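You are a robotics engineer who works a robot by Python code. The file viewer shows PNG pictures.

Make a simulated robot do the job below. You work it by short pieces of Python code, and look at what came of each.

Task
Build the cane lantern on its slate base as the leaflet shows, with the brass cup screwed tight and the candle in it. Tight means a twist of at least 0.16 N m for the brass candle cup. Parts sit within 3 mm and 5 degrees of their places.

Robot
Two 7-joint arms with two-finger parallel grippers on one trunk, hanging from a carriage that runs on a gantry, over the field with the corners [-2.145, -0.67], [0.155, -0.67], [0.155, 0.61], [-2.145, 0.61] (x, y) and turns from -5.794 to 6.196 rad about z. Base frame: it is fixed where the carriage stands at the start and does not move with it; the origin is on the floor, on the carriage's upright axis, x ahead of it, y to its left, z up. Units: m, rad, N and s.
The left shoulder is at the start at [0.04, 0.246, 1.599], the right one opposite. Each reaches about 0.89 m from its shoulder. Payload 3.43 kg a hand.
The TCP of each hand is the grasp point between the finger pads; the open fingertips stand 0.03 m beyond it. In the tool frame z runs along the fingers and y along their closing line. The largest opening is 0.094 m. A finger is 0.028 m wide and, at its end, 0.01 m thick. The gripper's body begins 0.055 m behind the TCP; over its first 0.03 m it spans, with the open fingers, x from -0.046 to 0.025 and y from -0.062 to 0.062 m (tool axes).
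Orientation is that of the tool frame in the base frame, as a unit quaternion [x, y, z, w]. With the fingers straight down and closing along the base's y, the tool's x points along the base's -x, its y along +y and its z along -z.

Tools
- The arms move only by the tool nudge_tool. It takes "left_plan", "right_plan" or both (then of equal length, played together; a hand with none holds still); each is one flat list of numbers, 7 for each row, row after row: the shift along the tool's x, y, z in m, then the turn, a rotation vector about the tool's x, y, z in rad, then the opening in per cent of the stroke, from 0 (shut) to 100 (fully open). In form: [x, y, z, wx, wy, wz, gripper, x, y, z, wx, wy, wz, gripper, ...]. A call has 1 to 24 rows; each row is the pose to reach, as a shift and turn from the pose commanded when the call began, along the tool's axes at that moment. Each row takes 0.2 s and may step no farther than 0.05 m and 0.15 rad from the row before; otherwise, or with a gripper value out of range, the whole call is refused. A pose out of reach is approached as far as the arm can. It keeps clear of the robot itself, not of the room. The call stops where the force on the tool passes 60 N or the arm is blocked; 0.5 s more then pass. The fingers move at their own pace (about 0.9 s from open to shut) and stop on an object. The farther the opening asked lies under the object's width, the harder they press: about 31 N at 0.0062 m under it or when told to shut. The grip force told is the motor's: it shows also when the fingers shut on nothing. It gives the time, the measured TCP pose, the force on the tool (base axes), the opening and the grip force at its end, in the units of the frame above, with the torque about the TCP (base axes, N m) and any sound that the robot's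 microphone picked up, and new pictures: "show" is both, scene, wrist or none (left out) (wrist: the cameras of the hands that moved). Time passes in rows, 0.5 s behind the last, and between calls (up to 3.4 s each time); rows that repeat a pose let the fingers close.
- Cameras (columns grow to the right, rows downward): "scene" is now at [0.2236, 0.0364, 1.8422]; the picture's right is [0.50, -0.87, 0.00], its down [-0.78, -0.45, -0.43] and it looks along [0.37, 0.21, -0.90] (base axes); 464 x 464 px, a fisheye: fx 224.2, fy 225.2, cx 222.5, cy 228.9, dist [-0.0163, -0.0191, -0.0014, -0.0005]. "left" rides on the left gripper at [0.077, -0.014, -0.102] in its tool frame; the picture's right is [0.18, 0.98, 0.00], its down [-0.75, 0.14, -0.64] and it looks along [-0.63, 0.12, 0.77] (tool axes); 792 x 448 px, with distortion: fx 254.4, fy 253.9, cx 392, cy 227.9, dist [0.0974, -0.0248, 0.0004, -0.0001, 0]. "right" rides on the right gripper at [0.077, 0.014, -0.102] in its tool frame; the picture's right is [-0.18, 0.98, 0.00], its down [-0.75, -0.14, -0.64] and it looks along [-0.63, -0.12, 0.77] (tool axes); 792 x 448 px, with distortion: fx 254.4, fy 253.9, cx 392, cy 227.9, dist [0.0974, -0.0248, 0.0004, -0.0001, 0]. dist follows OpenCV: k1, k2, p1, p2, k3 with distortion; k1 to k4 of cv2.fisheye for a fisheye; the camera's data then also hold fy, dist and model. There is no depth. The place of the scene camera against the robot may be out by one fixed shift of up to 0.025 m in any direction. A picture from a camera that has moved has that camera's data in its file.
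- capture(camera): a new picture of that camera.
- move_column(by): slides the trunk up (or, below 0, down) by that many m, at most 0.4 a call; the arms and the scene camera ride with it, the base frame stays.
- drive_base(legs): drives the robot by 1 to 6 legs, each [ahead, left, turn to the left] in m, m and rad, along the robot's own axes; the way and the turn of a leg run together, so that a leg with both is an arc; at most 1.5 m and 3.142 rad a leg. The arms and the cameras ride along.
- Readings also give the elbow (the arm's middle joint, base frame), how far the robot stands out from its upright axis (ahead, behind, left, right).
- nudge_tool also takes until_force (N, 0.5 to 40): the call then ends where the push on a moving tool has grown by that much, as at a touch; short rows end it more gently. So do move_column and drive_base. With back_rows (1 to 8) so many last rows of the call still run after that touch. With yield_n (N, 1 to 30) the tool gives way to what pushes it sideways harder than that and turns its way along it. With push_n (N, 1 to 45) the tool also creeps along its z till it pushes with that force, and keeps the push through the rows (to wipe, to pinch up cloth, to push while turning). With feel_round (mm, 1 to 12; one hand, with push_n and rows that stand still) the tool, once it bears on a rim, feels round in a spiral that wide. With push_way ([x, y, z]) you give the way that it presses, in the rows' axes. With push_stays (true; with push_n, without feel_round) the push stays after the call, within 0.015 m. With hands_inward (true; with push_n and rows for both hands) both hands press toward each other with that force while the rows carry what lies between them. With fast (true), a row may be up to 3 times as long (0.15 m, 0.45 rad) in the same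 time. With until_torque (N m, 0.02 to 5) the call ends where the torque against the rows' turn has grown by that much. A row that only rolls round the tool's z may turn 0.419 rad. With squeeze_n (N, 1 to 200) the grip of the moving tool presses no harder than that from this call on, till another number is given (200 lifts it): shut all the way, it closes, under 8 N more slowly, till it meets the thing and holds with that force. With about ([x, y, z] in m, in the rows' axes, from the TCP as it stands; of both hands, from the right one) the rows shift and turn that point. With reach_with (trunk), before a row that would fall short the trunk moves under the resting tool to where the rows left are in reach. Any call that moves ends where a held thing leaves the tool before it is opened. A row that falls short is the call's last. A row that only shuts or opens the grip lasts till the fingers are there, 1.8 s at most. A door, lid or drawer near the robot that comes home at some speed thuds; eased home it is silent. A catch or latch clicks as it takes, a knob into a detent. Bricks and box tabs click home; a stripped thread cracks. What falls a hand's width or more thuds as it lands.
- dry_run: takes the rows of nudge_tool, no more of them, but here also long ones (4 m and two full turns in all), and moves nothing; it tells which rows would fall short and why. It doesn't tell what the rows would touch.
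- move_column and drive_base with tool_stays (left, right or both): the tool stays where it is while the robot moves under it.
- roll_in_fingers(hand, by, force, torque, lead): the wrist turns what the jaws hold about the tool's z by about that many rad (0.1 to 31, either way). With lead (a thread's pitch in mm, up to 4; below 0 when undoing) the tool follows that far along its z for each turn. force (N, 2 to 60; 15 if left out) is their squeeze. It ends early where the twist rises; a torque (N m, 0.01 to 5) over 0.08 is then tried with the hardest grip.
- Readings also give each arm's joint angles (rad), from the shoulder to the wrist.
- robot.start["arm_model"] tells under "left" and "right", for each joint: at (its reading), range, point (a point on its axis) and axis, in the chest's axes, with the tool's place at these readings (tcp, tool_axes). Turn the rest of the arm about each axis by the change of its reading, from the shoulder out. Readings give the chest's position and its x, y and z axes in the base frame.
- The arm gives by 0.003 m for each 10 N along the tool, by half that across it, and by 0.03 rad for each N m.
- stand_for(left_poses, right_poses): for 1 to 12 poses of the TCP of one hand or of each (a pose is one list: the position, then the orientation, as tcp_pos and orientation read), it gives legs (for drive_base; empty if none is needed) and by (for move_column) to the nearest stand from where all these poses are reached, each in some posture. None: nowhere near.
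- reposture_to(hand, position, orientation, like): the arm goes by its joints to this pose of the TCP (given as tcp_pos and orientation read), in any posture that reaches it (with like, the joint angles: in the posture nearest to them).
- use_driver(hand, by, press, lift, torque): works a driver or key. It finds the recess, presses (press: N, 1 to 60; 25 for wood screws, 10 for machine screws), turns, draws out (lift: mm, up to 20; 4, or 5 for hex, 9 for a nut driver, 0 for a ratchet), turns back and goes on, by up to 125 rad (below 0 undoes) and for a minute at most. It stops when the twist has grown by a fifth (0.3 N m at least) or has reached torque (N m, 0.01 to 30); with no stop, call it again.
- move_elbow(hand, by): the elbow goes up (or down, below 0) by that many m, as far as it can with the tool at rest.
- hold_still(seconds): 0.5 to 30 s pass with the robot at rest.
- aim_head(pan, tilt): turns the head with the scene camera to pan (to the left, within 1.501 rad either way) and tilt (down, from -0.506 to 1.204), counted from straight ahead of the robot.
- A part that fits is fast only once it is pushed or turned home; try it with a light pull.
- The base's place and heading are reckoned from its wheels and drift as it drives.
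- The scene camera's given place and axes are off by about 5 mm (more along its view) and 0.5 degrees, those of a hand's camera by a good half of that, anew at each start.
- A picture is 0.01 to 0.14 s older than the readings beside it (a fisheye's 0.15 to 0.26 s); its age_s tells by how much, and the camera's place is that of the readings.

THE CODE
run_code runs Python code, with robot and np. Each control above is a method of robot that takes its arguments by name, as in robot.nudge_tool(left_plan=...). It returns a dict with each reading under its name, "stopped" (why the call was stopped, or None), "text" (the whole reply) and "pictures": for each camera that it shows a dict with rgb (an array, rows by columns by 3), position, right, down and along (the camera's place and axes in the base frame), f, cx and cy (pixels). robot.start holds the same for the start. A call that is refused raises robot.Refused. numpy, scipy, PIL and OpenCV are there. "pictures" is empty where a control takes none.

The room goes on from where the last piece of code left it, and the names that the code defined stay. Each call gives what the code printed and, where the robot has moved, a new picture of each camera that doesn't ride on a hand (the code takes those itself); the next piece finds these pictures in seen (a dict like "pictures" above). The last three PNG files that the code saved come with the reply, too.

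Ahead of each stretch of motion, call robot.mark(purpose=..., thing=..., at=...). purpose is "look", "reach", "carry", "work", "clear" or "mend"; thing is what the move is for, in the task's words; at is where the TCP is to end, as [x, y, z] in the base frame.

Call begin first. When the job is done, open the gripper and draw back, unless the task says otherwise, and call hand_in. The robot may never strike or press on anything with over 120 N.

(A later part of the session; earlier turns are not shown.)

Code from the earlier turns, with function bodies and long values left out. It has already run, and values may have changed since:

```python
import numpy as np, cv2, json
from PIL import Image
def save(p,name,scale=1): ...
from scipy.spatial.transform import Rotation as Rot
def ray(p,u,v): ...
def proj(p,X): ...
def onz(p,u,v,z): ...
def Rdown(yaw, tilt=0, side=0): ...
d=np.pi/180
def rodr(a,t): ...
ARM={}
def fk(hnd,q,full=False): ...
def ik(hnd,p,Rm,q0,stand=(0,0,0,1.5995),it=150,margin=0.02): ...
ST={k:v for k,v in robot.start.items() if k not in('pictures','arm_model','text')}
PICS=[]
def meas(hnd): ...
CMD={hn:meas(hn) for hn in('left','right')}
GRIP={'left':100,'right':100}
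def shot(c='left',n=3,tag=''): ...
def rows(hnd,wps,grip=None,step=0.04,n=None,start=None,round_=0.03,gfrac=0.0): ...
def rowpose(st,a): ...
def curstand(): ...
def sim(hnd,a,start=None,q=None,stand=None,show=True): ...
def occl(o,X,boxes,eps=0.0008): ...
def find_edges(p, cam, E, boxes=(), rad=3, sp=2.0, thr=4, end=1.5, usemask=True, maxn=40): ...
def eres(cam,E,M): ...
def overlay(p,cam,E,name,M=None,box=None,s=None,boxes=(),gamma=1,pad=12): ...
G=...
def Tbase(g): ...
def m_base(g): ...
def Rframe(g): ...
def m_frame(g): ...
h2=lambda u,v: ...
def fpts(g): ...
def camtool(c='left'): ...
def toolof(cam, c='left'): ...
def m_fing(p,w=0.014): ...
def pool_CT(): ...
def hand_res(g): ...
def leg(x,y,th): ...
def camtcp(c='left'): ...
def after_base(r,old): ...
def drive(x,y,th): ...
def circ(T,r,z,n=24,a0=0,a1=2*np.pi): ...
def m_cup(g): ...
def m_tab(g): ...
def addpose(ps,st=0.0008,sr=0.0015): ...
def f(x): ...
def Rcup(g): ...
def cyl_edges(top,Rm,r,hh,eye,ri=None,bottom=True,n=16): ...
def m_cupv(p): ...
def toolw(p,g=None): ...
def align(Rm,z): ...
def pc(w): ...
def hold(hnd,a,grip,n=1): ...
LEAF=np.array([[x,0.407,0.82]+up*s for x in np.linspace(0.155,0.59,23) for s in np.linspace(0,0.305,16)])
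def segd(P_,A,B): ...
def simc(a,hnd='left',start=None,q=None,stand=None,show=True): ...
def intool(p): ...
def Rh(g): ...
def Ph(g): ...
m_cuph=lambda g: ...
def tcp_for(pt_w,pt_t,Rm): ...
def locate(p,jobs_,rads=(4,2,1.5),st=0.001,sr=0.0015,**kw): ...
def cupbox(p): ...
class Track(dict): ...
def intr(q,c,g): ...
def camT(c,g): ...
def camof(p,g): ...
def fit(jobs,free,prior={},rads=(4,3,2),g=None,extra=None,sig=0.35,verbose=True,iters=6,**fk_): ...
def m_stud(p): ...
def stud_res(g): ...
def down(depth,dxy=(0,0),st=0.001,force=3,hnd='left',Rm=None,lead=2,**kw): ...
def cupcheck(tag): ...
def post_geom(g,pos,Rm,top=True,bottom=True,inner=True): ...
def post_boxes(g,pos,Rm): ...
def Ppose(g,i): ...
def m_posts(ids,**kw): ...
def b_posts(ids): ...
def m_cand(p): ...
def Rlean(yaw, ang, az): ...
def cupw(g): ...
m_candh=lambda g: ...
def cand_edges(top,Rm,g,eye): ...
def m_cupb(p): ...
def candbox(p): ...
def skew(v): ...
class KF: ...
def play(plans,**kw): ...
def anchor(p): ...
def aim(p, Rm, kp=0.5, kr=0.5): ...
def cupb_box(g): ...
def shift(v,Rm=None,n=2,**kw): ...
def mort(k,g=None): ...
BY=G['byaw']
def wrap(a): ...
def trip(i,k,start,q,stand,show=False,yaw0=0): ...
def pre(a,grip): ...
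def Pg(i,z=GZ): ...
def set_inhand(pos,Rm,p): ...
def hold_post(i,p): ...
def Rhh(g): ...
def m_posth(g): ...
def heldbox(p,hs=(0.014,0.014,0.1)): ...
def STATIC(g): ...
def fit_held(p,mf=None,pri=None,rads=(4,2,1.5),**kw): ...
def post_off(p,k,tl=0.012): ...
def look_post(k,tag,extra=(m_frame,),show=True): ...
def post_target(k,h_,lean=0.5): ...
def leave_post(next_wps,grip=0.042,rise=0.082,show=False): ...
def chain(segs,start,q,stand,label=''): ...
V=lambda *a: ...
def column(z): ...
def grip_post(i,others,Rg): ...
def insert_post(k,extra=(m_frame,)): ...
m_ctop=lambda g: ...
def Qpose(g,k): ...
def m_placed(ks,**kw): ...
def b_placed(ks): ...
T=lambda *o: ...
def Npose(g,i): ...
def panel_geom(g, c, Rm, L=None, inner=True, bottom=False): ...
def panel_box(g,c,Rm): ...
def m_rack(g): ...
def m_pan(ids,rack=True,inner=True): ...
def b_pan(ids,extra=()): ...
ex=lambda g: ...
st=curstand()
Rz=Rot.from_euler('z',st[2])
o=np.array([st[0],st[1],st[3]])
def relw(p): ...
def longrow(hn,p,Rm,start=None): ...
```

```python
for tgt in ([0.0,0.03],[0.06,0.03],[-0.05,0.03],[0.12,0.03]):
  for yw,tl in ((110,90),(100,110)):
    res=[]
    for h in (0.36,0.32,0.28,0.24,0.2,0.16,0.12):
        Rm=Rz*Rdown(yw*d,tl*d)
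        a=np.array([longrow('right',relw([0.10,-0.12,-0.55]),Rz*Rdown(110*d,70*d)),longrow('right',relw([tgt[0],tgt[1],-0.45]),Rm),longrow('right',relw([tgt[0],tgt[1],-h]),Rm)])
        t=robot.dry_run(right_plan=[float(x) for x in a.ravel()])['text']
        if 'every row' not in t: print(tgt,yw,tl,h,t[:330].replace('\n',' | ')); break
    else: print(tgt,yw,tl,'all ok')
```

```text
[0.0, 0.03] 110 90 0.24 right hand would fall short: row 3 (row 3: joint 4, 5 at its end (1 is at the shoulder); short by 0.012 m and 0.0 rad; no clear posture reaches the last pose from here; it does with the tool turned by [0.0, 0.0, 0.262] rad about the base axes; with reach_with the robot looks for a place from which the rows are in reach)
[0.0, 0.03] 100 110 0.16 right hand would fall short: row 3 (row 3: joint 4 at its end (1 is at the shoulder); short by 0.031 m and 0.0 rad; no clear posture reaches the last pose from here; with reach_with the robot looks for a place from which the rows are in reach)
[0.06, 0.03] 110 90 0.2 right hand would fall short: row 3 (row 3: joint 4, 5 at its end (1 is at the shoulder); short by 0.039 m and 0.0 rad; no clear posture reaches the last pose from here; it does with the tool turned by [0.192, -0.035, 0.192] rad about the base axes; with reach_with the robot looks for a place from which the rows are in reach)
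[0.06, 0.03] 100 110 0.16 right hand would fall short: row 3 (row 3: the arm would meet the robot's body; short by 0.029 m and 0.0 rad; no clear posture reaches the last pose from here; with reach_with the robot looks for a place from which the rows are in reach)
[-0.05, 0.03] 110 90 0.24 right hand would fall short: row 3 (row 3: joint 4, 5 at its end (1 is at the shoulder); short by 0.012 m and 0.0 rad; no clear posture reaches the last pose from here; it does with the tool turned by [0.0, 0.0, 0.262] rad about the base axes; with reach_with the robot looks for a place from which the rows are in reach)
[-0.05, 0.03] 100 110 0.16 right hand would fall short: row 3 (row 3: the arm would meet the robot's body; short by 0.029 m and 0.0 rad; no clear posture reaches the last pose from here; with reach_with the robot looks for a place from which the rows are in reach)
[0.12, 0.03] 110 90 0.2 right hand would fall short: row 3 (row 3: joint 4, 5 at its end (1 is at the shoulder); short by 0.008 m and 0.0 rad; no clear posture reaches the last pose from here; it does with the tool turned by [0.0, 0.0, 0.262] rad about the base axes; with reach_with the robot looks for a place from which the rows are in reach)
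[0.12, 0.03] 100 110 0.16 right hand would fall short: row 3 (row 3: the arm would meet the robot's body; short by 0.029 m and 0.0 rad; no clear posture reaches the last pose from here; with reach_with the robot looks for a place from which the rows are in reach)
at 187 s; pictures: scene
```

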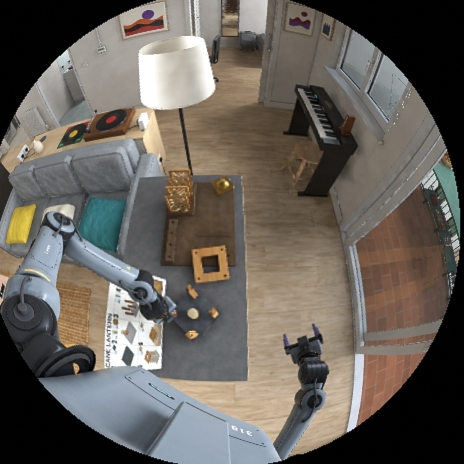

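```python
print(LEAF if len(LEAF)<10 else LEAF.shape)
ct=camT('left',G); print(ct['position'])
img=np.ascontiguousarray(PICS[34]['rgb'].copy())
for (zt,xo),col in zip(((-0.012,0.),(0.008,0.),(0.008,0.012)),((255,0,0),(0,255,0),(0,255,255))):
    pts=np.array([[xo+0.054,-0.003,zt],[xo+0.054,-0.003,zt+0.168],[xo-0.054,-0.003,zt+0.168],[xo-0.054,-0.003,zt]])
    uv=proj(ct,pts); print(zt,xo,uv.round(1).tolist()); cv2.polylines(img,[uv.round().astype(np.int32)],True,col,1)
for y0,y1 in((-0.003,-0.013),(0.003,0.013)):
    pts=np.array([[0.014,y0,-0.055],[0.0137,y0,0.03],[0.0137,y1,0.03],[0.014,y1*1.5,-0.055]]); uv=proj(ct,pts); cv2.polylines(img,[uv.round().astype(np.int32)],True,(255,255,0),1); print(uv.round(1).tolist())
Image.fromarray(cv2.resize(img[40:300,280:500],None,fx=4,fy=4)).save('a.png')
```

```text
(368, 3)
[ 0.0761 -0.0155 -0.1022]
-0.012 0.0 [[416.1, 107.9], [401.0, 46.7], [380.4, 168.8], [371.4, 298.9]]
0.008 0.0 [[412.3, 92.6], [400.4, 44.0], [380.9, 160.8], [373.3, 272.7]]
0.008 0.012 [[420.7, 53.9], [403.4, 25.6], [382.6, 150.9], [376.0, 260.3]]
[[393.9, 289.2], [392.4, 163.8], [374.6, 160.7], [338.3, 283.1]]
[[413.3, 291.5], [402.9, 165.7], [420.3, 168.7], [465.5, 297.9]]
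at 187 s; pictures: a.png
```

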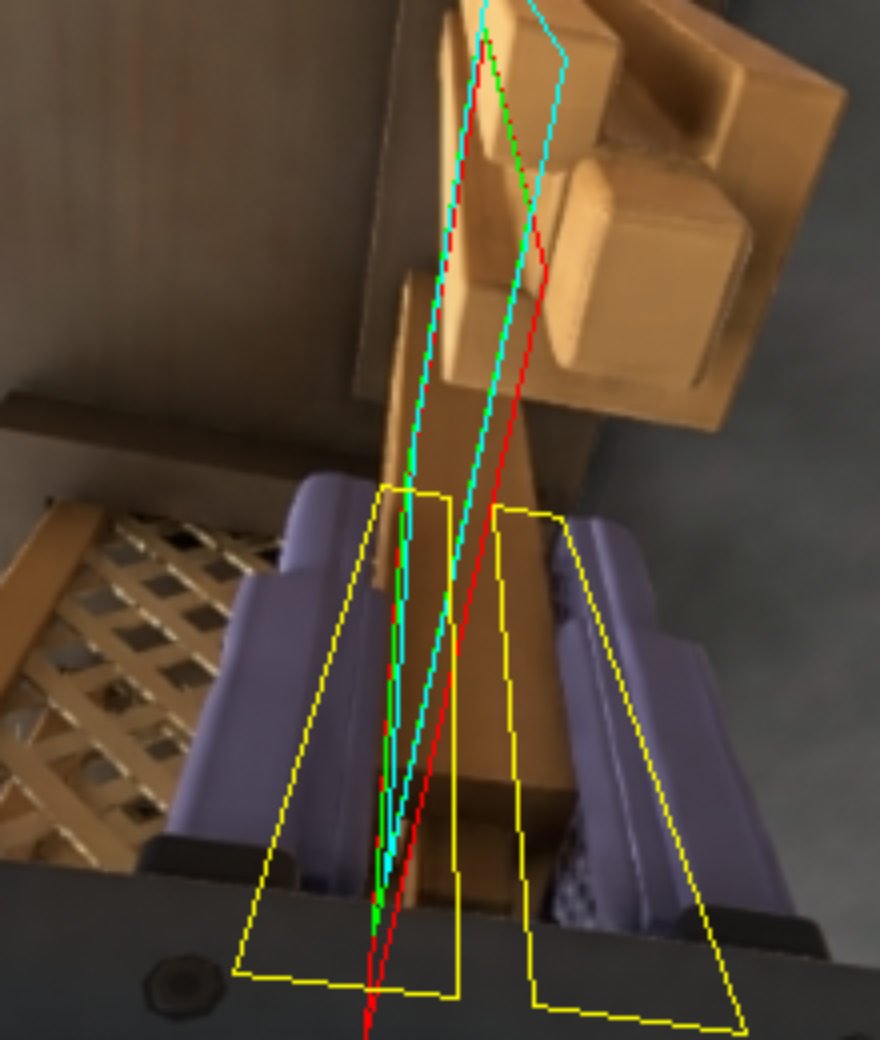

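```python
ZT=0.013
SL={'nl':('near','left'),'lf':('left','far'),'fr':('far','right'),'rn':('right','near')}
def slotc(s,g=None): g=g or G; return (mort(SL[s][0],g)+mort(SL[s][1],g))/2
print(ARM['left']['rng'].round(2).tolist())
def Rpan(i,yaw=-90*d): return Rot.from_rotvec([0,G['N%dry'%i],0])*Rdown(yaw)
def grasp_pan(i,up=0.,yaw=-90*d):
    c,Rm=Npose(G,i); return c+Rm[:,2]*(up-ZT),Rpan(i,yaw)
rng=ARM['left']['rng']
def path(q,segs,n=6):
    # segs: list of (p,R,stand); linear interpolation in the trunk's frame
    out=[];err=0
    def rel(p,Rm,s): Rz=Rot.from_euler('z',s[2]); return Rz.inv().apply(np.array(p)-[s[0],s[1],s[3]]),Rz.inv()*Rm
    P0,R0=fk('left',q)[:2]; R0=Rot.from_matrix(R0); ends=[]
    for p,Rm,s in segs:
        P1,R1=rel(p,Rm,s); rv=(R0.inv()*R1).as_rotvec(); m=max(1,int(max(np.linalg.norm(P1-P0)/0.06,np.linalg.norm(rv)/0.25))+1)
        for k in range(1,m+1):
            q,e=ik('left',P0+(P1-P0)*k/m,R0*Rot.from_rotvec(rv*k/m),q,(0,0,0,0),it=25); err=max(err,e); out.append(q)
        P0,R0=P1,R1; ends.append(q)
    out=np.array(out); mar=np.minimum(out-rng[:,0],rng[:,1]-out).min(0)
    return np.array(ends),mar,err
q0=np.array(ST['left_joint angles']); s0=curstand(); t0,R0=CMD['left']
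import time; t_=time.time()
for i in (1,2,3,4):
  best=[]
  for th in (-45,-60,-70,-80,-90):
    for y in (0.22,0.33,0.44):
      for z in (1.6,1.5,1.4,1.33,1.27,1.2):
        s=(0.153,y,th*d,z)
        sh=np.array([s[0],s[1],z])+rodr([0,0,1],s[2])@[0.04,0.246,0]
        if np.linalg.norm(grasp_pan(i)[0]+[0,0,0.25]-sh)>0.76: continue
        E,mar,err=path(q0,[(t0+[0,0,0.09],R0,s0),(*grasp_pan(i,0.06),s),(*grasp_pan(i),s)])
        if err<0.001: best.append((th,y,z,E[-1].round(2).tolist()))
  print(i,time.time()-t_)
  seen_=set()
  for b in best:
      if b[:2] not in seen_: seen_.add(b[:2]); print('  ',b)
```

```text
[[-1.15, 2.97], [-0.4, 2.57], [-2.57, 2.57], [0.03, 2.51], [-1.47, 1.47], [-2.01, 2.01], [-3.0, 3.0]]
1 4.348661422729492
   (-45, 0.22, 1.5, [1.04, 0.95, -1.63, 0.61, -1.0, 0.2, 0.52])
   (-45, 0.33, 1.5, [1.11, 0.63, -1.71, 0.3, -1.06, 0.25, 0.55])
   (-45, 0.44, 1.4, [1.32, 0.49, -1.7, 0.25, -1.27, 0.16, 0.59])
   (-60, 0.22, 1.6, [0.64, 1.01, -1.81, 0.45, -0.49, 0.54, 0.91])
   (-60, 0.33, 1.6, [0.77, 0.78, -1.88, 0.23, -0.64, 0.57, 0.9])
   (-60, 0.44, 1.5, [1.04, 0.95, -1.6, 0.65, -1.02, 0.15, 0.81])
   (-70, 0.22, 1.6, [0.42, 1.19, -1.98, 0.65, -0.04, 0.55, 1.34])
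   (-70, 0.33, 1.6, [0.61, 1.12, -1.82, 0.65, -0.42, 0.46, 1.13])
   (-70, 0.44, 1.6, [0.74, 0.82, -1.85, 0.25, -0.63, 0.56, 1.05])
   (-80, 0.22, 1.6, [-0.02, 1.11, -2.09, 0.42, 0.56, 0.52, 1.97])
   (-80, 0.33, 1.6, [0.41, 1.24, -2.04, 0.75, 0.04, 0.49, 1.57])
   (-80, 0.44, 1.6, [0.57, 1.14, -1.84, 0.65, -0.36, 0.49, 1.33])
   (-90, 0.22, 1.6, [-0.49, 0.93, -1.23, 0.18, 0.3, 0.76, 1.58])
   (-90, 0.33, 1.6, [-0.01, 1.14, -2.2, 0.52, 0.62, 0.41, 2.17])
   (-90, 0.44, 1.6, [0.35, 1.23, -2.09, 0.71, 0.15, 0.51, 1.82])
2 9.40766978263855
   (-45, 0.22, 1.4, [1.29, 0.81, -1.95, 0.27, -1.16, 0.48, 0.4])
   (-45, 0.33, 1.4, [1.35, 0.59, -2.32, 0.26, -1.0, 0.73, 0.77])
   (-60, 0.22, 1.5, [0.85, 1.12, -1.74, 0.44, -0.82, 0.54, 0.62])
   (-60, 0.33, 1.5, [0.99, 0.89, -1.88, 0.25, -0.9, 0.57, 0.69])
   (-60, 0.44, 1.5, [1.07, 0.68, -2.48, 0.19, -0.5, 0.88, 1.33])
   (-70, 0.22, 1.5, [0.68, 1.4, -1.96, 0.76, -0.36, 0.62, 1.07])
   (-70, 0.33, 1.5, [0.8, 1.28, -1.74, 0.69, -0.73, 0.47, 0.88])
   (-70, 0.44, 1.5, [0.95, 0.95, -1.8, 0.28, -0.91, 0.53, 0.8])
   (-80, 0.22, 1.5, [0.24, 1.35, -2.36, 0.61, 0.65, 0.57, 1.98])
   (-80, 0.33, 1.5, [0.71, 1.47, -2.09, 0.87, -0.22, 0.58, 1.32])
   (-80, 0.44, 1.5, [0.76, 1.33, -1.78, 0.72, -0.65, 0.51, 1.08])
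   (-90, 0.22, 1.5, [-0.68, 1.1, -1.36, 0.23, 0.7, 0.76, 2.01])
   (-90, 0.33, 1.5, [0.17, 1.35, -2.42, 0.65, 0.75, 0.47, 2.2])
   (-90, 0.44, 1.5, [0.69, 1.47, -2.24, 0.85, -0.03, 0.61, 1.62])
3 16.94619917869568
   (-60, 0.22, 1.4, [1.17, 1.07, -2.38, 0.27, -0.72, 0.95, 0.8])
   (-60, 0.33, 1.4, [1.25, 0.91, -2.5, 0.25, -0.71, 0.96, 0.98])
   (-70, 0.22, 1.4, [0.87, 1.31, -1.93, 0.3, -0.84, 0.86, 0.61])
   (-70, 0.33, 1.4, [1.11, 1.16, -2.08, 0.28, -0.96, 0.78, 0.66])
   (-70, 0.44, 1.4, [1.23, 0.98, -2.44, 0.26, -0.74, 0.94, 1.06])
   (-80, 0.22, 1.33, [0.82, 1.75, -1.94, 0.73, -0.7, 0.82, 0.76])
   (-80, 0.33, 1.4, [0.66, 1.5, -1.66, 0.59, -0.78, 0.72, 0.81])
   (-80, 0.44, 1.4, [1.03, 1.22, -2.02, 0.28, -0.94, 0.79, 0.79])
   (-90, 0.22, 1.33, [1.24, 1.91, -2.55, 0.67, -0.47, 0.93, 0.89])
   (-90, 0.33, 1.33, [0.91, 1.85, -2.07, 0.83, -0.62, 0.8, 0.94])
   (-90, 0.44, 1.4, [0.74, 1.58, -1.97, 0.69, -0.51, 0.79, 1.18])
4 23.527217864990234
   (-60, 0.22, 1.2, [-1.13, 2.06, -0.36, 0.47, -0.1, 1.27, 1.41])
   (-70, 0.22, 1.27, [-1.13, 1.81, -0.34, 0.47, -0.2, 1.16, 1.26])
   (-70, 0.33, 1.2, [-1.13, 2.01, -0.18, 0.42, -0.7, 1.23, 0.99])
   (-80, 0.22, 1.27, [-0.15, 1.57, -1.3, 0.27, -0.39, 1.25, 1.02])
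   (-80, 0.33, 1.27, [-0.85, 1.75, -0.48, 0.5, -0.54, 1.1, 1.06])
   (-80, 0.44, 1.27, [-1.13, 1.9, -0.29, 0.54, -0.3, 1.12, 1.43])
   (-90, 0.33, 1.27, [0.82, 1.7, -2.22, 0.44, -0.44, 1.15, 1.08])
   (-90, 0.44, 1.27, [-0.55, 1.69, -0.82, 0.47, -0.48, 1.13, 1.21])
at 187 s; pictures: none, as the robot has not moved
```

```python
YW={'nl':BY-np.pi/2,'fr':BY-np.pi/2,'lf':BY,'rn':BY}
ZP=0.168-ZT
def place_pan(s,h,yaw=None): return slotc(s)+[0,0,ZP+h],Rdown(YW[s] if yaw is None else yaw)
def elw(q,s): return rodr([0,0,1],s[2])@fk('left',q,True)[2][3]+[s[0],s[1],s[3]]
for th,y in((-85,0.35),):
  for i,zp in((1,1.58),(2,1.48),(3,1.36),(4,1.26)):
    s=(0.153,y,th*d,zp); E,mar,err=path(q0,[(t0+[0,0,0.09],R0,s0),(*grasp_pan(i,0.06),s),(*grasp_pan(i),s)]); print('pick',i,E[-1].round(2),mar.round(2),round(err,4),elw(E[-1],s).round(2))
    if i in(1,4):
      for x in(-0.15,-0.25,-0.35):
        for z in(1.45,1.6):
          s2=(x,y,th*d,z)
          for sl in('fr','nl','lf','rn'):
            E2,mar,err=path(E[-1],[(*place_pan(sl,0.21),s2),(*place_pan(sl,0),s2)]); print('    ',x,z,sl,E2[0].round(2),E2[1].round(2),'mar %.2f J%d'%(mar.min(),mar.argmin()+1),round(err,4),elw(E2[1],s2).round(2))
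```

```text
pick 1 [ 0.43  1.32 -2.21  0.85  0.21  0.45  1.74] [1.58 0.84 0.35 0.27 0.53 1.15 1.26] 0.0002 [0.72 0.33 1.47]
     -0.15 1.45 fr [ 0.94  2.17 -1.2   2.08 -1.25  0.21  0.73] [ 0.89  1.83 -1.74  1.84 -0.73 -0.04  0.7 ] mar 0.22 J5 0.0001 [0.43 0.41 1.48]
     -0.15 1.45 nl [ 0.77  2.54 -1.34  2.47 -0.9   0.19  0.8 ] [ 0.83  1.98 -1.94  2.15 -0.5  -0.24  0.69] mar 0.02 J2 0.0001 [0.41 0.45 1.52]
     -0.15 1.45 lf [ 0.92  2.41 -1.37  2.16 -1.09  0.25  2.15] [ 1.03  2.   -2.    1.9  -0.63 -0.05  2.12] mar 0.15 J2 0.0002 [0.41 0.47 1.5 ]
     -0.15 1.45 rn [ 1.08  2.17 -1.21  2.37 -1.34  0.15  2.56] [ 0.98  1.83 -1.83  2.08 -0.75 -0.24  2.43] mar 0.13 J5 0.0002 [0.43 0.41 1.47]
     -0.15 1.6 fr [ 1.04  1.95 -1.68  1.94 -0.94 -0.02  0.69] [ 0.86  1.42 -2.12  1.45 -0.32  0.01  0.81] mar 0.27 J3 0.0001 [0.43 0.31 1.54]
     -0.15 1.6 nl [ 0.82  2.15 -1.78  2.28 -0.65 -0.18  0.72] [ 0.79  1.48 -2.26  1.75 -0.11 -0.24  0.81] mar 0.24 J4 0.0001 [0.43 0.34 1.55]
     -0.15 1.6 lf [ 0.96  2.14 -1.8   2.01 -0.76 -0.    2.13] [ 0.94  1.48 -2.43  1.52 -0.09  0.    2.37] mar 0.14 J3 0.0002 [0.44 0.33 1.55]
     -0.15 1.6 rn [ 1.09  1.96 -1.73  2.2  -0.97 -0.19  2.46] [ 0.91  1.4  -2.17  1.68 -0.33 -0.21  2.47] mar 0.32 J4 0.0002 [0.43 0.31 1.54]
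     -0.25 1.45 fr [ 0.9   2.04 -1.19  1.66 -1.31  0.26  0.44] [ 0.89  1.74 -1.72  1.47 -0.76  0.18  0.52] mar 0.15 J5 0.0001 [0.33 0.39 1.46]
     -0.25 1.45 nl [ 0.76  2.42 -1.35  2.12 -0.95  0.3   0.59] [ 0.84  1.96 -1.88  1.86 -0.54  0.01  0.59] mar 0.15 J2 0.0001 [0.32 0.44 1.51]
     -0.25 1.45 lf [ 0.91  2.24 -1.37  1.75 -1.16  0.33  1.92] [ 1.04  1.9  -1.98  1.54 -0.66  0.19  1.99] mar 0.30 J5 0.0001 [0.32 0.44 1.48]
     -0.25 1.45 rn [ 1.08  2.12 -1.26  2.01 -1.36  0.18  2.25] [ 1.04  1.82 -1.84  1.78 -0.78 -0.02  2.23] mar 0.10 J5 0.0001 [0.33 0.41 1.47]
     -0.25 1.6 fr [ 1.08  1.86 -1.68  1.55 -0.99  0.15  0.45] [ 0.81  1.32 -2.14  1.06 -0.27  0.32  0.78] mar 0.26 J3 0.0001 [0.33 0.29 1.51]
     -0.25 1.6 nl [ 0.85  2.11 -1.74  1.97 -0.7   0.05  0.57] [ 0.81  1.48 -2.27  1.47 -0.11  0.04  0.78] mar 0.27 J3 0.0001 [0.34 0.34 1.55]
     -0.25 1.6 lf [ 0.97  2.02 -1.77  1.64 -0.81  0.2   1.97] [ 0.85  1.38 -2.45  1.14  0.02  0.3   2.45] mar 0.12 J3 0.0002 [0.33 0.31 1.53]
     -0.25 1.6 rn [ 1.12  1.94 -1.72  1.88 -0.98 -0.01  2.22] [ 0.93  1.4  -2.19  1.4  -0.31  0.06  2.38] mar 0.34 J3 0.0002 [0.33 0.31 1.54]
     -0.35 1.45 fr [ 0.72  1.8  -0.98  1.05 -1.45  0.27  0.05] [ 0.68  1.53 -1.5   0.9  -0.85  0.44  0.26] mar 0.02 J5 0.0002 [0.24 0.33 1.42]
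     -0.35 1.45 nl [ 0.72  2.24 -1.34  1.72 -1.02  0.41  0.38] [ 0.84  1.85 -1.86  1.49 -0.58  0.25  0.47] mar 0.27 J3 0.0001 [0.23 0.42 1.49]
     -0.35 1.45 lf [ 0.83  2.   -1.29  1.21 -1.29  0.41  1.61] [ 1.    1.69 -2.02  1.05 -0.64  0.49  1.9 ] mar 0.18 J5 0.0002 [0.24 0.38 1.44]
     -0.35 1.45 rn [ 1.06  1.98 -1.24  1.57 -1.43  0.2   1.93] [ 1.03  1.72 -1.82  1.4  -0.8   0.2   2.04] mar 0.04 J5 0.0001 [0.24 0.38 1.45]
     -0.35 1.6 fr [ 1.22  1.64 -1.81  0.98 -1.08  0.33  0.15] [ 0.53  1.07 -2.14  0.37 -0.02  0.77  0.98] mar 0.25 J3 0.0113 [0.19 0.28 1.43]
     -0.35 1.6 nl [ 0.88  1.99 -1.73  1.59 -0.77  0.25  0.41] [ 0.74  1.37 -2.32  1.08 -0.01  0.35  0.86] mar 0.25 J3 0.0001 [0.23 0.32 1.52]
     -0.35 1.6 lf [ 0.97  1.81 -1.77  1.14 -0.87  0.43  1.77] [ 0.23  1.07 -2.    0.26  0.21  0.81  2.65] mar 0.22 J4 0.0002 [0.18 0.33 1.41]
     -0.35 1.6 rn [ 1.14  1.83 -1.72  1.48 -1.02  0.16  1.98] [ 0.82  1.29 -2.18  0.99 -0.24  0.38  2.37] mar 0.33 J3 0.0002 [0.22 0.29 1.51]
pick 2 [ 0.82  1.57 -2.3   0.95 -0.11  0.58  1.42] [1.87 0.65 0.27 0.24 0.53 1.15 1.58] 0.0002 [0.74 0.36 1.45]
pick 3 [ 0.79  1.68 -1.83  0.76 -0.74  0.73  0.89] [1.84 0.48 0.7  0.19 0.5  1.15 2.11] 0.0002 [0.74 0.37 1.36]
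pick 4 [-0.41  1.7  -0.9   0.46 -0.61  1.12  0.99] [0.74 0.38 0.7  0.15 0.3  0.82 2.01] 0.0001 [0.74 0.34 1.27]
     -0.15 1.45 fr [ 1.22  2.12 -1.32  2.06 -1.45  0.14  0.7 ] [ 1.18  1.85 -1.94  1.83 -0.82 -0.07  0.66] mar 0.02 J5 0.0002 [0.43 0.42 1.46]
     -0.15 1.45 nl [ 1.34  2.44 -1.41  2.45 -1.45  0.12  0.75] [ 1.52  2.2  -2.26  2.13 -0.91 -0.34  0.53] mar 0.02 J5 0.0001 [0.37 0.54 1.44]
     -0.15 1.45 lf [ 1.32  2.36 -1.43  2.12 -1.45  0.13  2.09] [ 1.48  2.13 -2.18  1.88 -0.9  -0.15  1.98] mar 0.02 J5 0.0001 [0.39 0.52 1.45]
     -0.15 1.45 rn [ 1.24  2.14 -1.29  2.36 -1.45  0.12  2.55] [ 1.15  1.84 -1.96  2.08 -0.8  -0.25  2.41] mar 0.02 J5 0.0002 [0.43 0.42 1.46]
     -0.15 1.6 fr [-1.13  1.02  0.99  1.87 -1.45 -0.27  0.52] [-0.63  1.07  0.04  1.37 -0.87 -0.28  0.25] mar 0.02 J1 0.0288 [0.39 0.43 1.45]
     -0.15 1.6 nl [-1.13  0.59  0.99  2.17 -1.45 -0.48  0.41] [-0.87  0.54  0.52  1.67 -0.99 -0.64 -0.08] mar 0.02 J1 0.0502 [0.27 0.54 1.4 ]
     -0.15 1.6 lf [-1.13  0.72  1.08  1.9  -1.45 -0.37  1.83] [-0.81  0.73  0.51  1.41 -0.99 -0.45  1.45] mar 0.02 J1 0.0379 [0.32 0.51 1.41]
     -0.15 1.6 rn [ 1.4   1.99 -1.93  2.18 -1.1  -0.23  2.42] [ 1.21  1.34 -2.55  1.69 -0.25 -0.19  2.54] mar 0.02 J3 0.0023 [0.43 0.28 1.54]
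     -0.25 1.45 fr [ 1.04  2.02 -1.24  1.64 -1.39  0.21  0.41] [ 1.01  1.75 -1.81  1.46 -0.79  0.17  0.5 ] mar 0.07 J5 0.0002 [0.33 0.39 1.46]
     -0.25 1.45 nl [ 1.31  2.33 -1.42  2.07 -1.45  0.14  0.49] [ 1.47  2.1  -2.16  1.83 -0.9  -0.11  0.4 ] mar 0.02 J5 0.0001 [0.29 0.51 1.45]
     -0.25 1.45 lf [ 1.26  2.2  -1.42  1.7  -1.44  0.17  1.82] [ 1.43  1.97 -2.15  1.51 -0.87  0.09  1.86] mar 0.02 J5 0.0002 [0.31 0.47 1.45]
     -0.25 1.45 rn [ 1.21  2.1  -1.31  2.   -1.45  0.14  2.23] [ 1.17  1.83 -1.93  1.78 -0.82 -0.04  2.21] mar 0.02 J5 0.0001 [0.33 0.42 1.46]
     -0.25 1.6 fr [-1.11  1.16  0.97  1.46 -1.38 -0.16  0.24] [-0.25  1.14 -0.28  0.91 -0.89 -0.02  0.06] mar 0.02 J1 0.0112 [0.3  0.37 1.45]
     -0.25 1.6 nl [-1.13  0.76  1.08  1.85 -1.45 -0.35  0.24] [-0.8   0.77  0.49  1.36 -0.99 -0.42 -0.12] mar 0.02 J1 0.035 [0.23 0.5  1.42]
     -0.25 1.6 lf [-1.13  0.93  1.11  1.5  -1.45 -0.25  1.63] [-0.62  0.96  0.31  0.96 -0.97 -0.19  1.35] mar 0.02 J1 0.0195 [0.27 0.44 1.43]
     -0.25 1.6 rn [-1.12  1.04  0.99  1.81 -1.44 -0.26  2.05] [-0.59  1.08  0.01  1.32 -0.87 -0.24  1.8 ] mar 0.02 J1 0.0271 [0.29 0.42 1.45]
     -0.35 1.45 fr [ 0.29  1.94 -0.9   1.17 -1.15  0.54  0.23] [ 0.31  1.51 -1.08  0.88 -0.9   0.41  0.22] mar 0.31 J5 0.0002 [0.24 0.33 1.41]
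     -0.35 1.45 nl [ 1.25  2.16 -1.41  1.63 -1.45  0.17  0.22] [ 1.42  1.93 -2.15  1.45 -0.86  0.13  0.28] mar 0.02 J5 0.0002 [0.22 0.46 1.45]
     -0.35 1.45 lf [ 1.09  1.96 -1.34  1.14 -1.45  0.25  1.52] [ 1.27  1.7  -2.21  1.03 -0.72  0.46  1.83] mar 0.02 J5 0.0002 [0.23 0.38 1.44]
     -0.35 1.45 rn [ 1.1   1.97 -1.26  1.56 -1.45  0.18  1.92] [ 1.07  1.72 -1.85  1.39 -0.81  0.2   2.04] mar 0.02 J5 0.0001 [0.23 0.38 1.45]
     -0.35 1.6 fr [ 0.31  1.67 -1.06  1.04 -0.93  0.44  0.28] [ 0.49  1.04 -2.12  0.3  -0.    0.81  1.  ] mar 0.22 J4 0.0124 [0.18 0.28 1.42]
     -0.35 1.6 nl [ 0.6   1.26 -1.13  0.05 -1.45  0.51 -0.56] [ 0.13  0.98 -0.05  0.05 -1.06 -0.13 -0.76] mar 0.02 J4 0.0985 [0.18 0.3  1.42]
     -0.35 1.6 lf [ 0.39  1.35 -0.3   0.05 -1.44 -0.12  0.85] [ 0.23  1.03 -1.65  0.19 -0.24  0.84  2.16] mar 0.02 J4 0.0311 [0.18 0.31 1.4 ]
     -0.35 1.6 rn [-1.02  1.17  0.93  1.38 -1.41 -0.17  1.76] [-0.16  1.1  -0.27  0.78 -0.94 -0.04  1.52] mar 0.02 J1 0.0077 [0.2  0.35 1.44]
at 187 s; pictures: none, as the robot has not moved
```

```python
res=[]; t_=time.time()
for th in(-55,-65,-75,-85):
  for y in(0.48,0.54,0.6):
    for z in(1.42,1.47,1.52):
      s=(0.153,y,th*d,z)
      for (i1,sa),(i2,sb) in(((1,'rn'),(2,'fr')),((1,'fr'),(2,'rn'))):
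        segs=[(t0+[0,0,0.09],R0,s0),(*grasp_pan(i1,0.06),s),(*grasp_pan(i1),s),(grasp_pan(i1)[0]+[-0.05,0,0.1],Rdown(-90*d),s),(*place_pan(sa,0.21),s),(*place_pan(sa,0),s),(*place_pan(sa,0.08),s),(*grasp_pan(i2,0.06),s),(*grasp_pan(i2),s),(grasp_pan(i2)[0]+[-0.03,0,0.1],Rdown(-90*d),s),(*place_pan(sb,0.21),s),(*place_pan(sb,0),s)]
        sh=np.array([s[0],s[1],z])+rodr([0,0,1],s[2])@[0.04,0.246,0]
        if np.linalg.norm(grasp_pan(2)[0]+[0,0,0.25]-sh)>0.72: continue
        E,mar,err=path(q0,segs)
        if err<0.001: res.append((round(mar.min(),2),mar.argmin()+1,th,y,z,sa,round(E[:,3].min(),2),mar.round(2).tolist()))
for r_ in sorted(res,reverse=True)[:12]: print(r_)
print(time.time()-t_)
save(PICS[2],'a.png',2)
c=camof(PICS[35],G)
for uv in((75,428),(300,470),(100,352),(300,505)): print(onz(c,*h2(*uv),0.0),ray(c,*h2(*uv)))
```

```text
37.78348112106323
Traceback (most recent call last):
  File "code100", line 16, in <module>
    for uv in((75,428),(300,470),(100,352),(300,505)): print(onz(c,*h2(*uv),0.0),ray(c,*h2(*uv)))
                                                                    ~~^^^^^
  File "code26", line 117, in <lambda>
    h2=lambda u,v:h(u,v,2)
                  ~^^^^^^^
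TypeError: 'float' object is not callable
at 187 s; pictures: a.png
```

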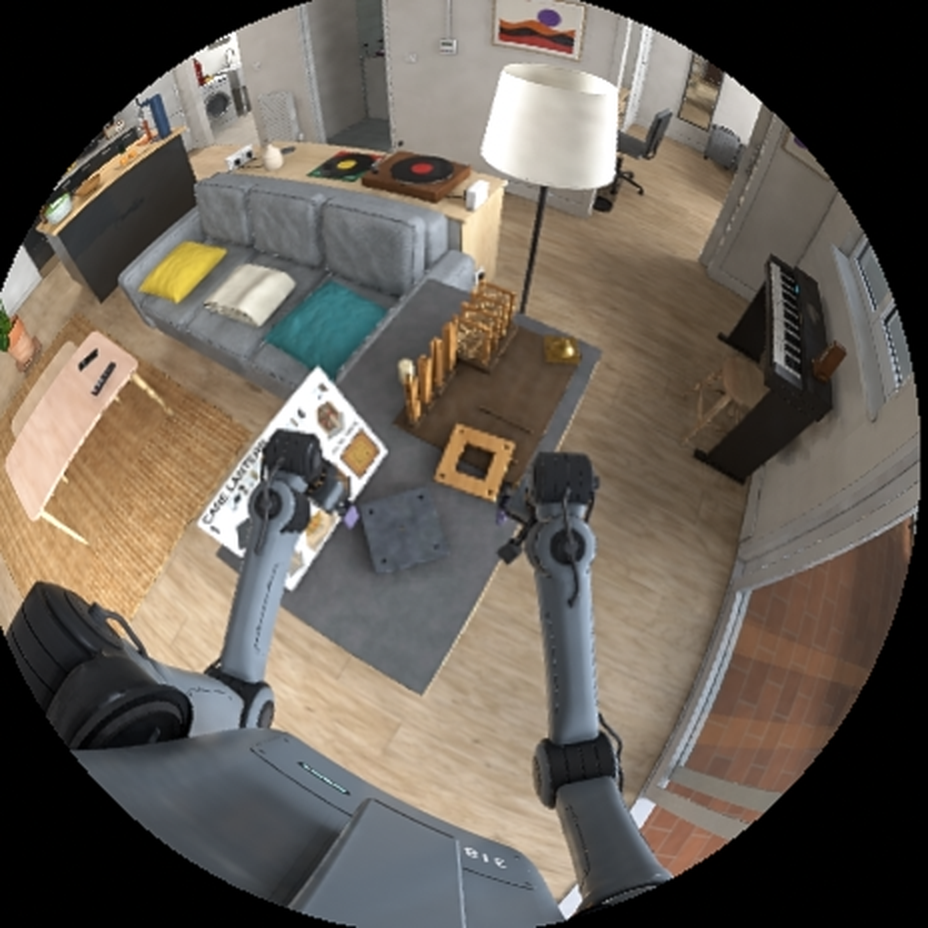

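```python
h2=lambda u,v:((u+.5)/2-.5,(v+.5)/2-.5)
import types,dis
used=set()
def names(co):
    for ins in dis.get_instructions(co):
        if ins.opname=='LOAD_GLOBAL': used.add(ins.argval)
    for k in co.co_consts:
        if isinstance(k,types.CodeType): names(k)
gl=globals()
for k,v in list(gl.items()):
    if isinstance(v,types.FunctionType) and v.__globals__ is gl: 
        b=set(used); used.clear(); names(v.__code__); sh_=[n for n in used if n in gl and not callable(gl[n]) and not isinstance(gl[n],types.ModuleType) and n not in('G','CMD','ST','GRIP','d','kf','robot','PICS','HB','MOV','STAND','ARM','INW','BY','BC')]
        if sh_: print(k,sh_)
c=camof(PICS[35],G)
for uv in((75,428),(300,470),(100,352),(300,505),(140,585)): print(onz(c,*h2(*uv),0.0),onz(c,*h2(*uv),0.75))
for pid in (len(PICS)-1,): save(PICS[pid],'a.png',2)
pr=shot('right',2,'room'); save(pr,'b.png',2)
```

```text
names ['used']
ikm ['rs']
upd ['LOG']
gmask ['BODY']
m_base ['CORN']
m_frame ['CORN']
toolof ['CT']
pool_CT ['CT']
hand_res ['TIP', 'SCR']
simc ['LEAF']
Rh ['FL']
m_cuph ['CT']
_camT0 ['CT', 'pL0']
stud_res ['pr4', 'pr1', 'pr3']
post_geom ['CORN']
m_candh ['CT']
candbox ['nb']
trip ['GZ']
set_inhand ['FL']
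hold_post ['FL']
STATIC ['PLACED']
relw ['o', 'Rz']
slotc ['SL']
grasp_pan ['ZT']
path ['rng']
place_pan ['ZP', 'YW']
[-1.3837  0.5902  0.    ] [-0.089   0.4209  0.75  ]
[-1.0889  0.2292  0.    ] [0.009 0.301 0.75 ]
[-1.0763  0.6467  0.    ] [0.0132 0.4397 0.75  ]
[-1.2266  0.1571  0.    ] [-0.0368  0.277   0.75  ]
[-1.9943  0.2271  0.    ] [-0.2919  0.3003  0.75  ]
at 187 s; pictures: a.png, b.png
```

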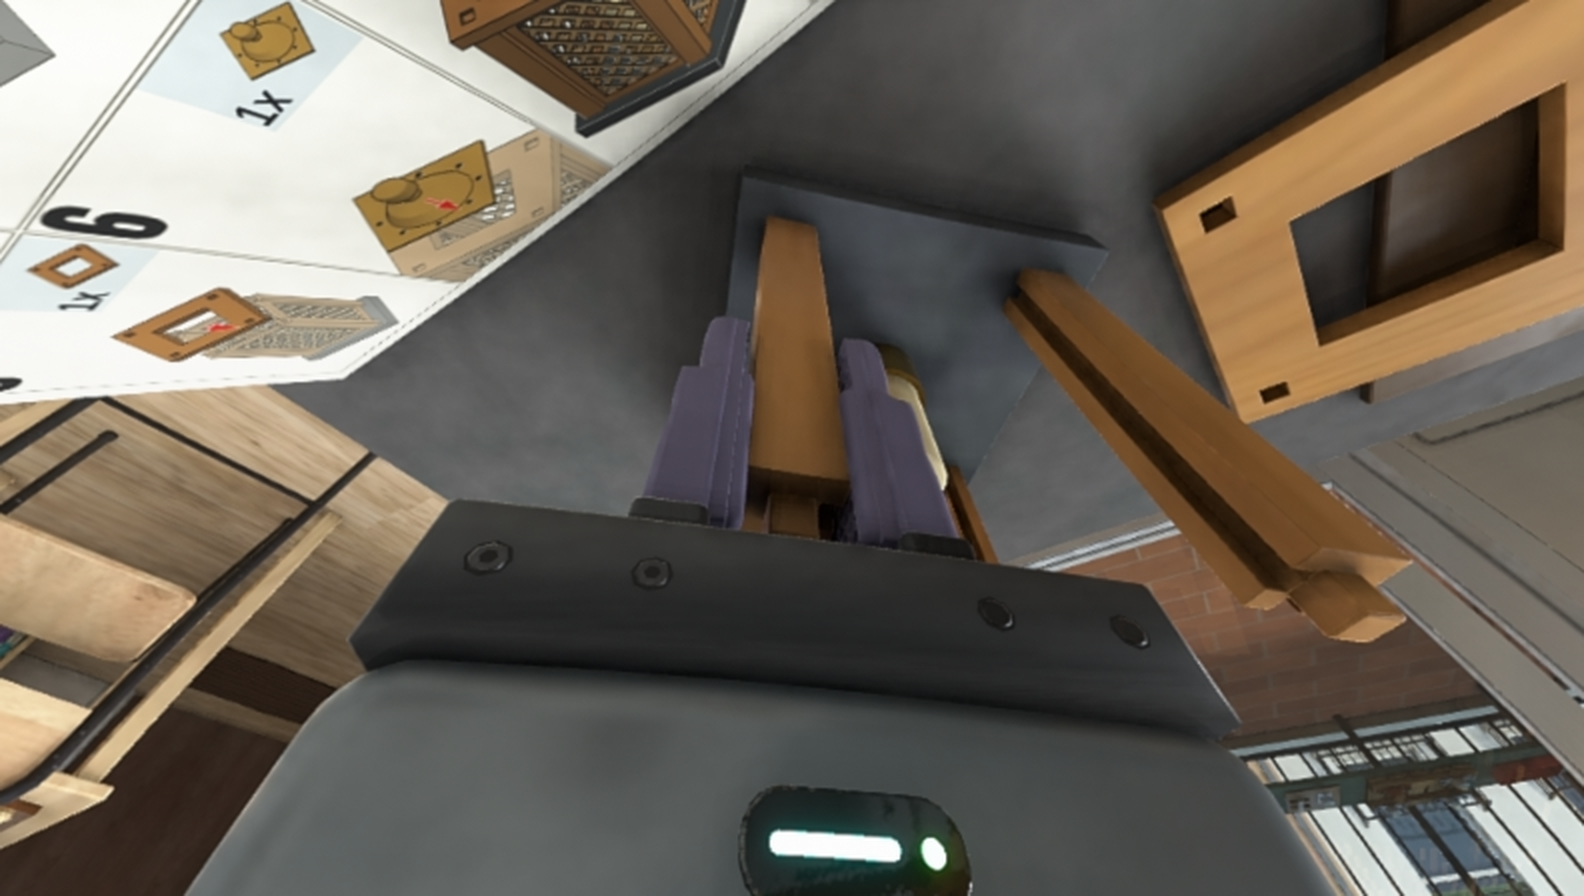

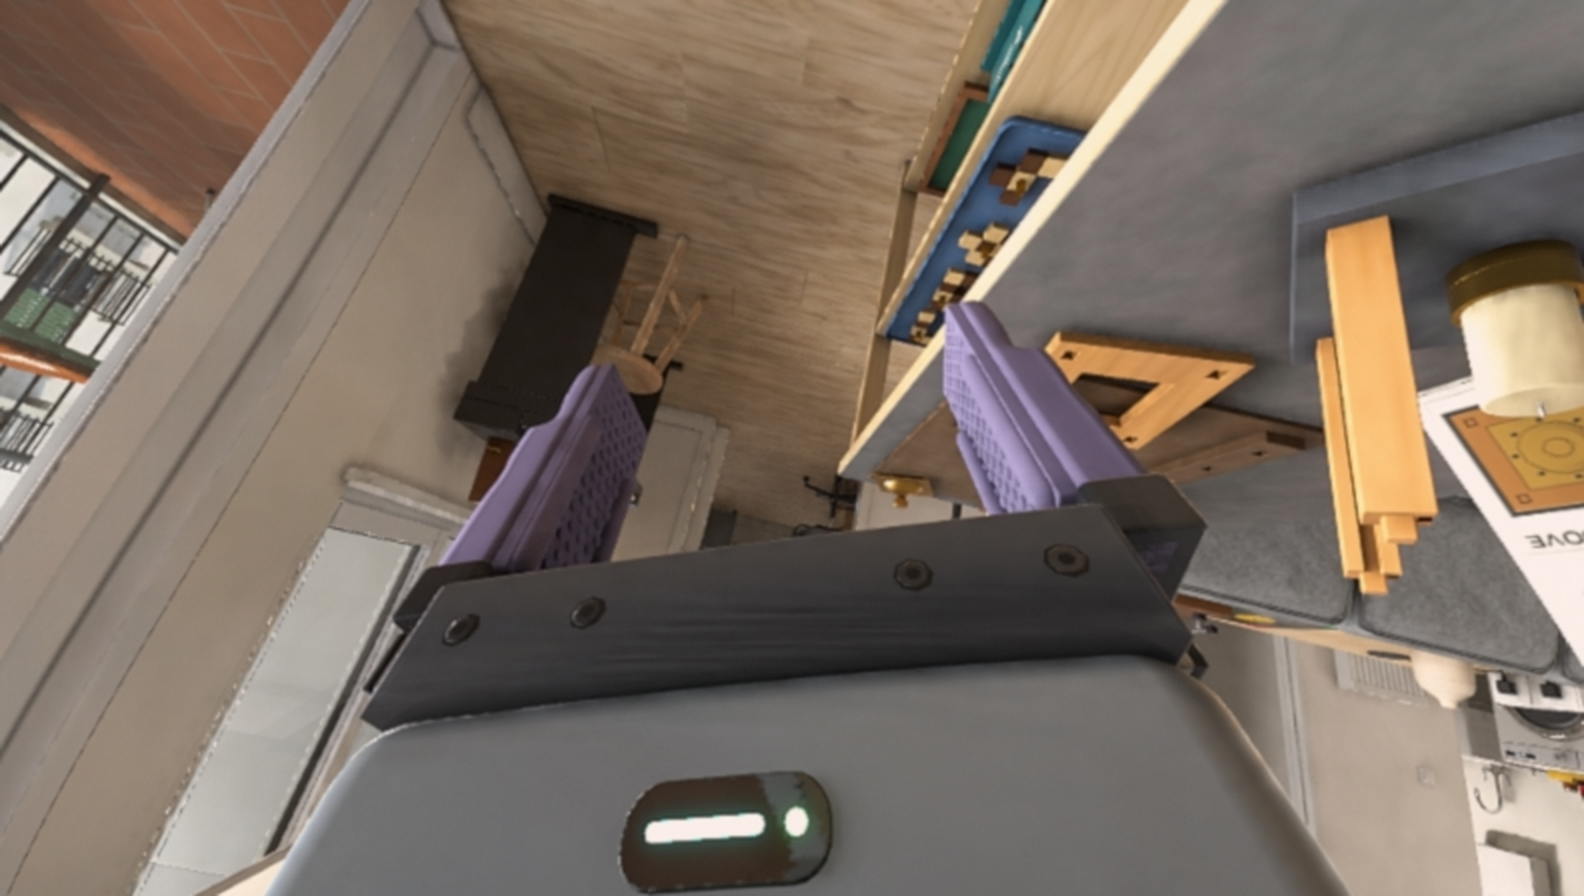

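```python
def tostand(P,s_from,s_to):
    # world pose P at stand s_from -> the same arm pose at stand s_to
    Rz_=Rot.from_euler('z',s_to[2]-s_from[2]); return (Rz_.apply(np.array(P[0])-[s_from[0],s_from[1],s_from[3]])+[s_to[0],s_to[1],s_to[3]],Rz_*P[1])
def simseq(th,yc,xb,zs,zpl,order,verbose=True):
    q=np.array(ST['left_joint angles']); P=CMD['left']; s=curstand(); worst=9
    def mv(wps,lab):
        nonlocal q,P,worst
        a=rows('left',wps,start=P,round_=0.03); Q=sim('left',a,P,q,s,False); q=Q[-1]
        e=max(np.linalg.norm(rodr([0,0,1],s[2])@fk('left',qq)[0]+[s[0],s[1],s[3]]-rowpose(P,r_)[0]) for qq,r_ in zip(Q,a)); P=wps[-1]
        m=np.minimum(Q-rng[:,0],rng[:,1]-Q).min(0); worst=min(worst,m.min() if e<0.001 else -e)
        if verbose: print('%-10s'%lab,len(a),q.round(2),'mar %.2f J%d'%(m.min(),m.argmin()+1),'err %.4f'%e,'dq %.2f'%np.abs(np.diff(Q,axis=0)).max(),P[0].round(3),'el',elw(q,s).round(2))
    def base(s2):
        nonlocal P,s
        P=tostand(P,s,s2); s=s2
    mv([(P[0]+[0,0,0.095],P[1])],'rise')
    for i in(1,2,3,4):
        sp=(0.153,yc,th,zs[i-1]); sl=order[i-1]; sq_=(xb,yc,th,zpl[i-1])
        if i==1: base(sp); mv([grasp_pan(1,0.07)],'over 1')
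        else: mv([(P[0]+[0,0,0.085],P[1]),tostand(grasp_pan(i,0.07),sp,s)],'out %d'%i); base(sp)
        mv([grasp_pan(i)],'grasp')
        H=tostand(place_pan(sl,0.205),sq_,(sp[0],yc,th,sq_[3]))
        if abs(sq_[3]-sp[3])>0.03: base((sp[0],yc,th,sq_[3])); mv([H],'in')
        else: mv([(P[0]+[0,0,0.05],P[1]),H],'lift')
        base(sq_); mv([place_pan(sl,0)],'down '+sl)
    return worst,q,P,s
w=simseq(-85*d,0.35,-0.19,[1.595,1.48,1.37,1.26],[1.595,1.595,1.595,1.595],['fr','lf','nl','rn'])
```

```text
rise       4 [ 0.79  1.06 -1.82  2.26 -0.95 -0.86  0.72] mar 0.26 J4 err 0.0000 dq 0.13 [0.422 0.351 1.084] el [0.56 0.6  1.46]
over 1     15 [ 0.59  1.54 -2.13  1.11 -0.03  0.41  1.48] mar 0.25 J4 err 0.0001 dq 0.17 [0.927 0.36  1.053] el [0.74 0.35 1.56]
grasp      3 [ 0.34  1.26 -2.15  0.76  0.24  0.47  1.77] mar 0.39 J3 err 0.0001 dq 0.17 [0.929 0.36  0.983] el [0.72 0.33 1.47]
lift       9 [ 0.94  1.92 -1.61  1.8  -0.9   0.07  0.62] mar 0.31 J3 err 0.0001 dq 0.28 [0.813 0.223 1.206] el [0.72 0.43 1.65]
down fr    7 [ 0.75  1.42 -1.98  1.33 -0.35  0.12  0.75] mar 0.59 J3 err 0.0000 dq 0.10 [0.47  0.223 1.001] el [0.39 0.32 1.53]
out 2      9 [ 0.93  1.79 -2.01  1.11 -0.57  0.5   1.06] mar 0.56 J3 err 0.0000 dq 0.11 [0.635 0.36  1.168] el [0.39 0.41 1.61]
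grasp      3 [ 0.94  1.57 -2.41  0.95 -0.11  0.58  1.42] mar 0.15 J3 err 0.0001 dq 0.22 [0.981 0.36  0.983] el [0.74 0.36 1.45]
in         7 [ 1.2   2.13 -1.87  1.86 -0.93  0.02  2.  ] mar 0.23 J3 err 0.0001 dq 0.22 [0.81  0.309 1.206] el [0.69 0.51 1.64]
down lf    7 [ 1.04  1.46 -2.55  1.4  -0.07  0.11  2.38] mar 0.02 J3 err 0.0002 dq 0.24 [0.467 0.309 1.001] el [0.4  0.33 1.55]
out 3      11 [ 0.75  1.78 -1.57  0.78 -1.02  0.65  0.69] mar 0.04 J3 err 0.0002 dq 0.23 [0.69  0.359 1.278] el [0.39 0.39 1.62]
grasp      3 [ 0.87  1.67 -1.94  0.75 -0.7   0.73  0.92] mar 0.51 J5 err 0.0001 dq 0.18 [1.035 0.359 0.983] el [0.74 0.37 1.36]
in         9 [ 0.88  2.15 -1.78  2.16 -0.7  -0.09  0.65] mar 0.35 J4 err 0.0001 dq 0.26 [0.724 0.306 1.206] el [0.69 0.48 1.69]
down nl    7 [ 0.84  1.51 -2.29  1.66 -0.13 -0.13  0.78] mar 0.28 J3 err 0.0000 dq 0.12 [0.381 0.306 1.001] el [0.4  0.34 1.55]
out 4      15 [-0.32  1.79 -0.98  0.44 -0.81  1.21  0.82] mar 0.25 J5 err 0.0002 dq 0.66 [0.74  0.36  1.387] el [0.4  0.33 1.63]
grasp      3 [-0.42  1.69 -0.9   0.46 -0.61  1.12  0.99] mar 0.41 J4 err 0.0002 dq 0.09 [1.085 0.36  0.983] el [0.74 0.34 1.27]
in         12 [-1.13  0.99  0.95  2.02 -1.45 -0.32  2.22] mar 0.02 J1 err 0.0314 dq 1.45 [0.727 0.22  1.206] el [0.69 0.5  1.51]
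down rn    7 [-0.7   1.01  0.11  1.53 -0.89 -0.39  1.89] mar 0.03 J1 err 0.0000 dq 0.16 [0.384 0.22  1.001] el [0.34 0.45 1.44]
at 187 s; pictures: none, as the robot has not moved
```

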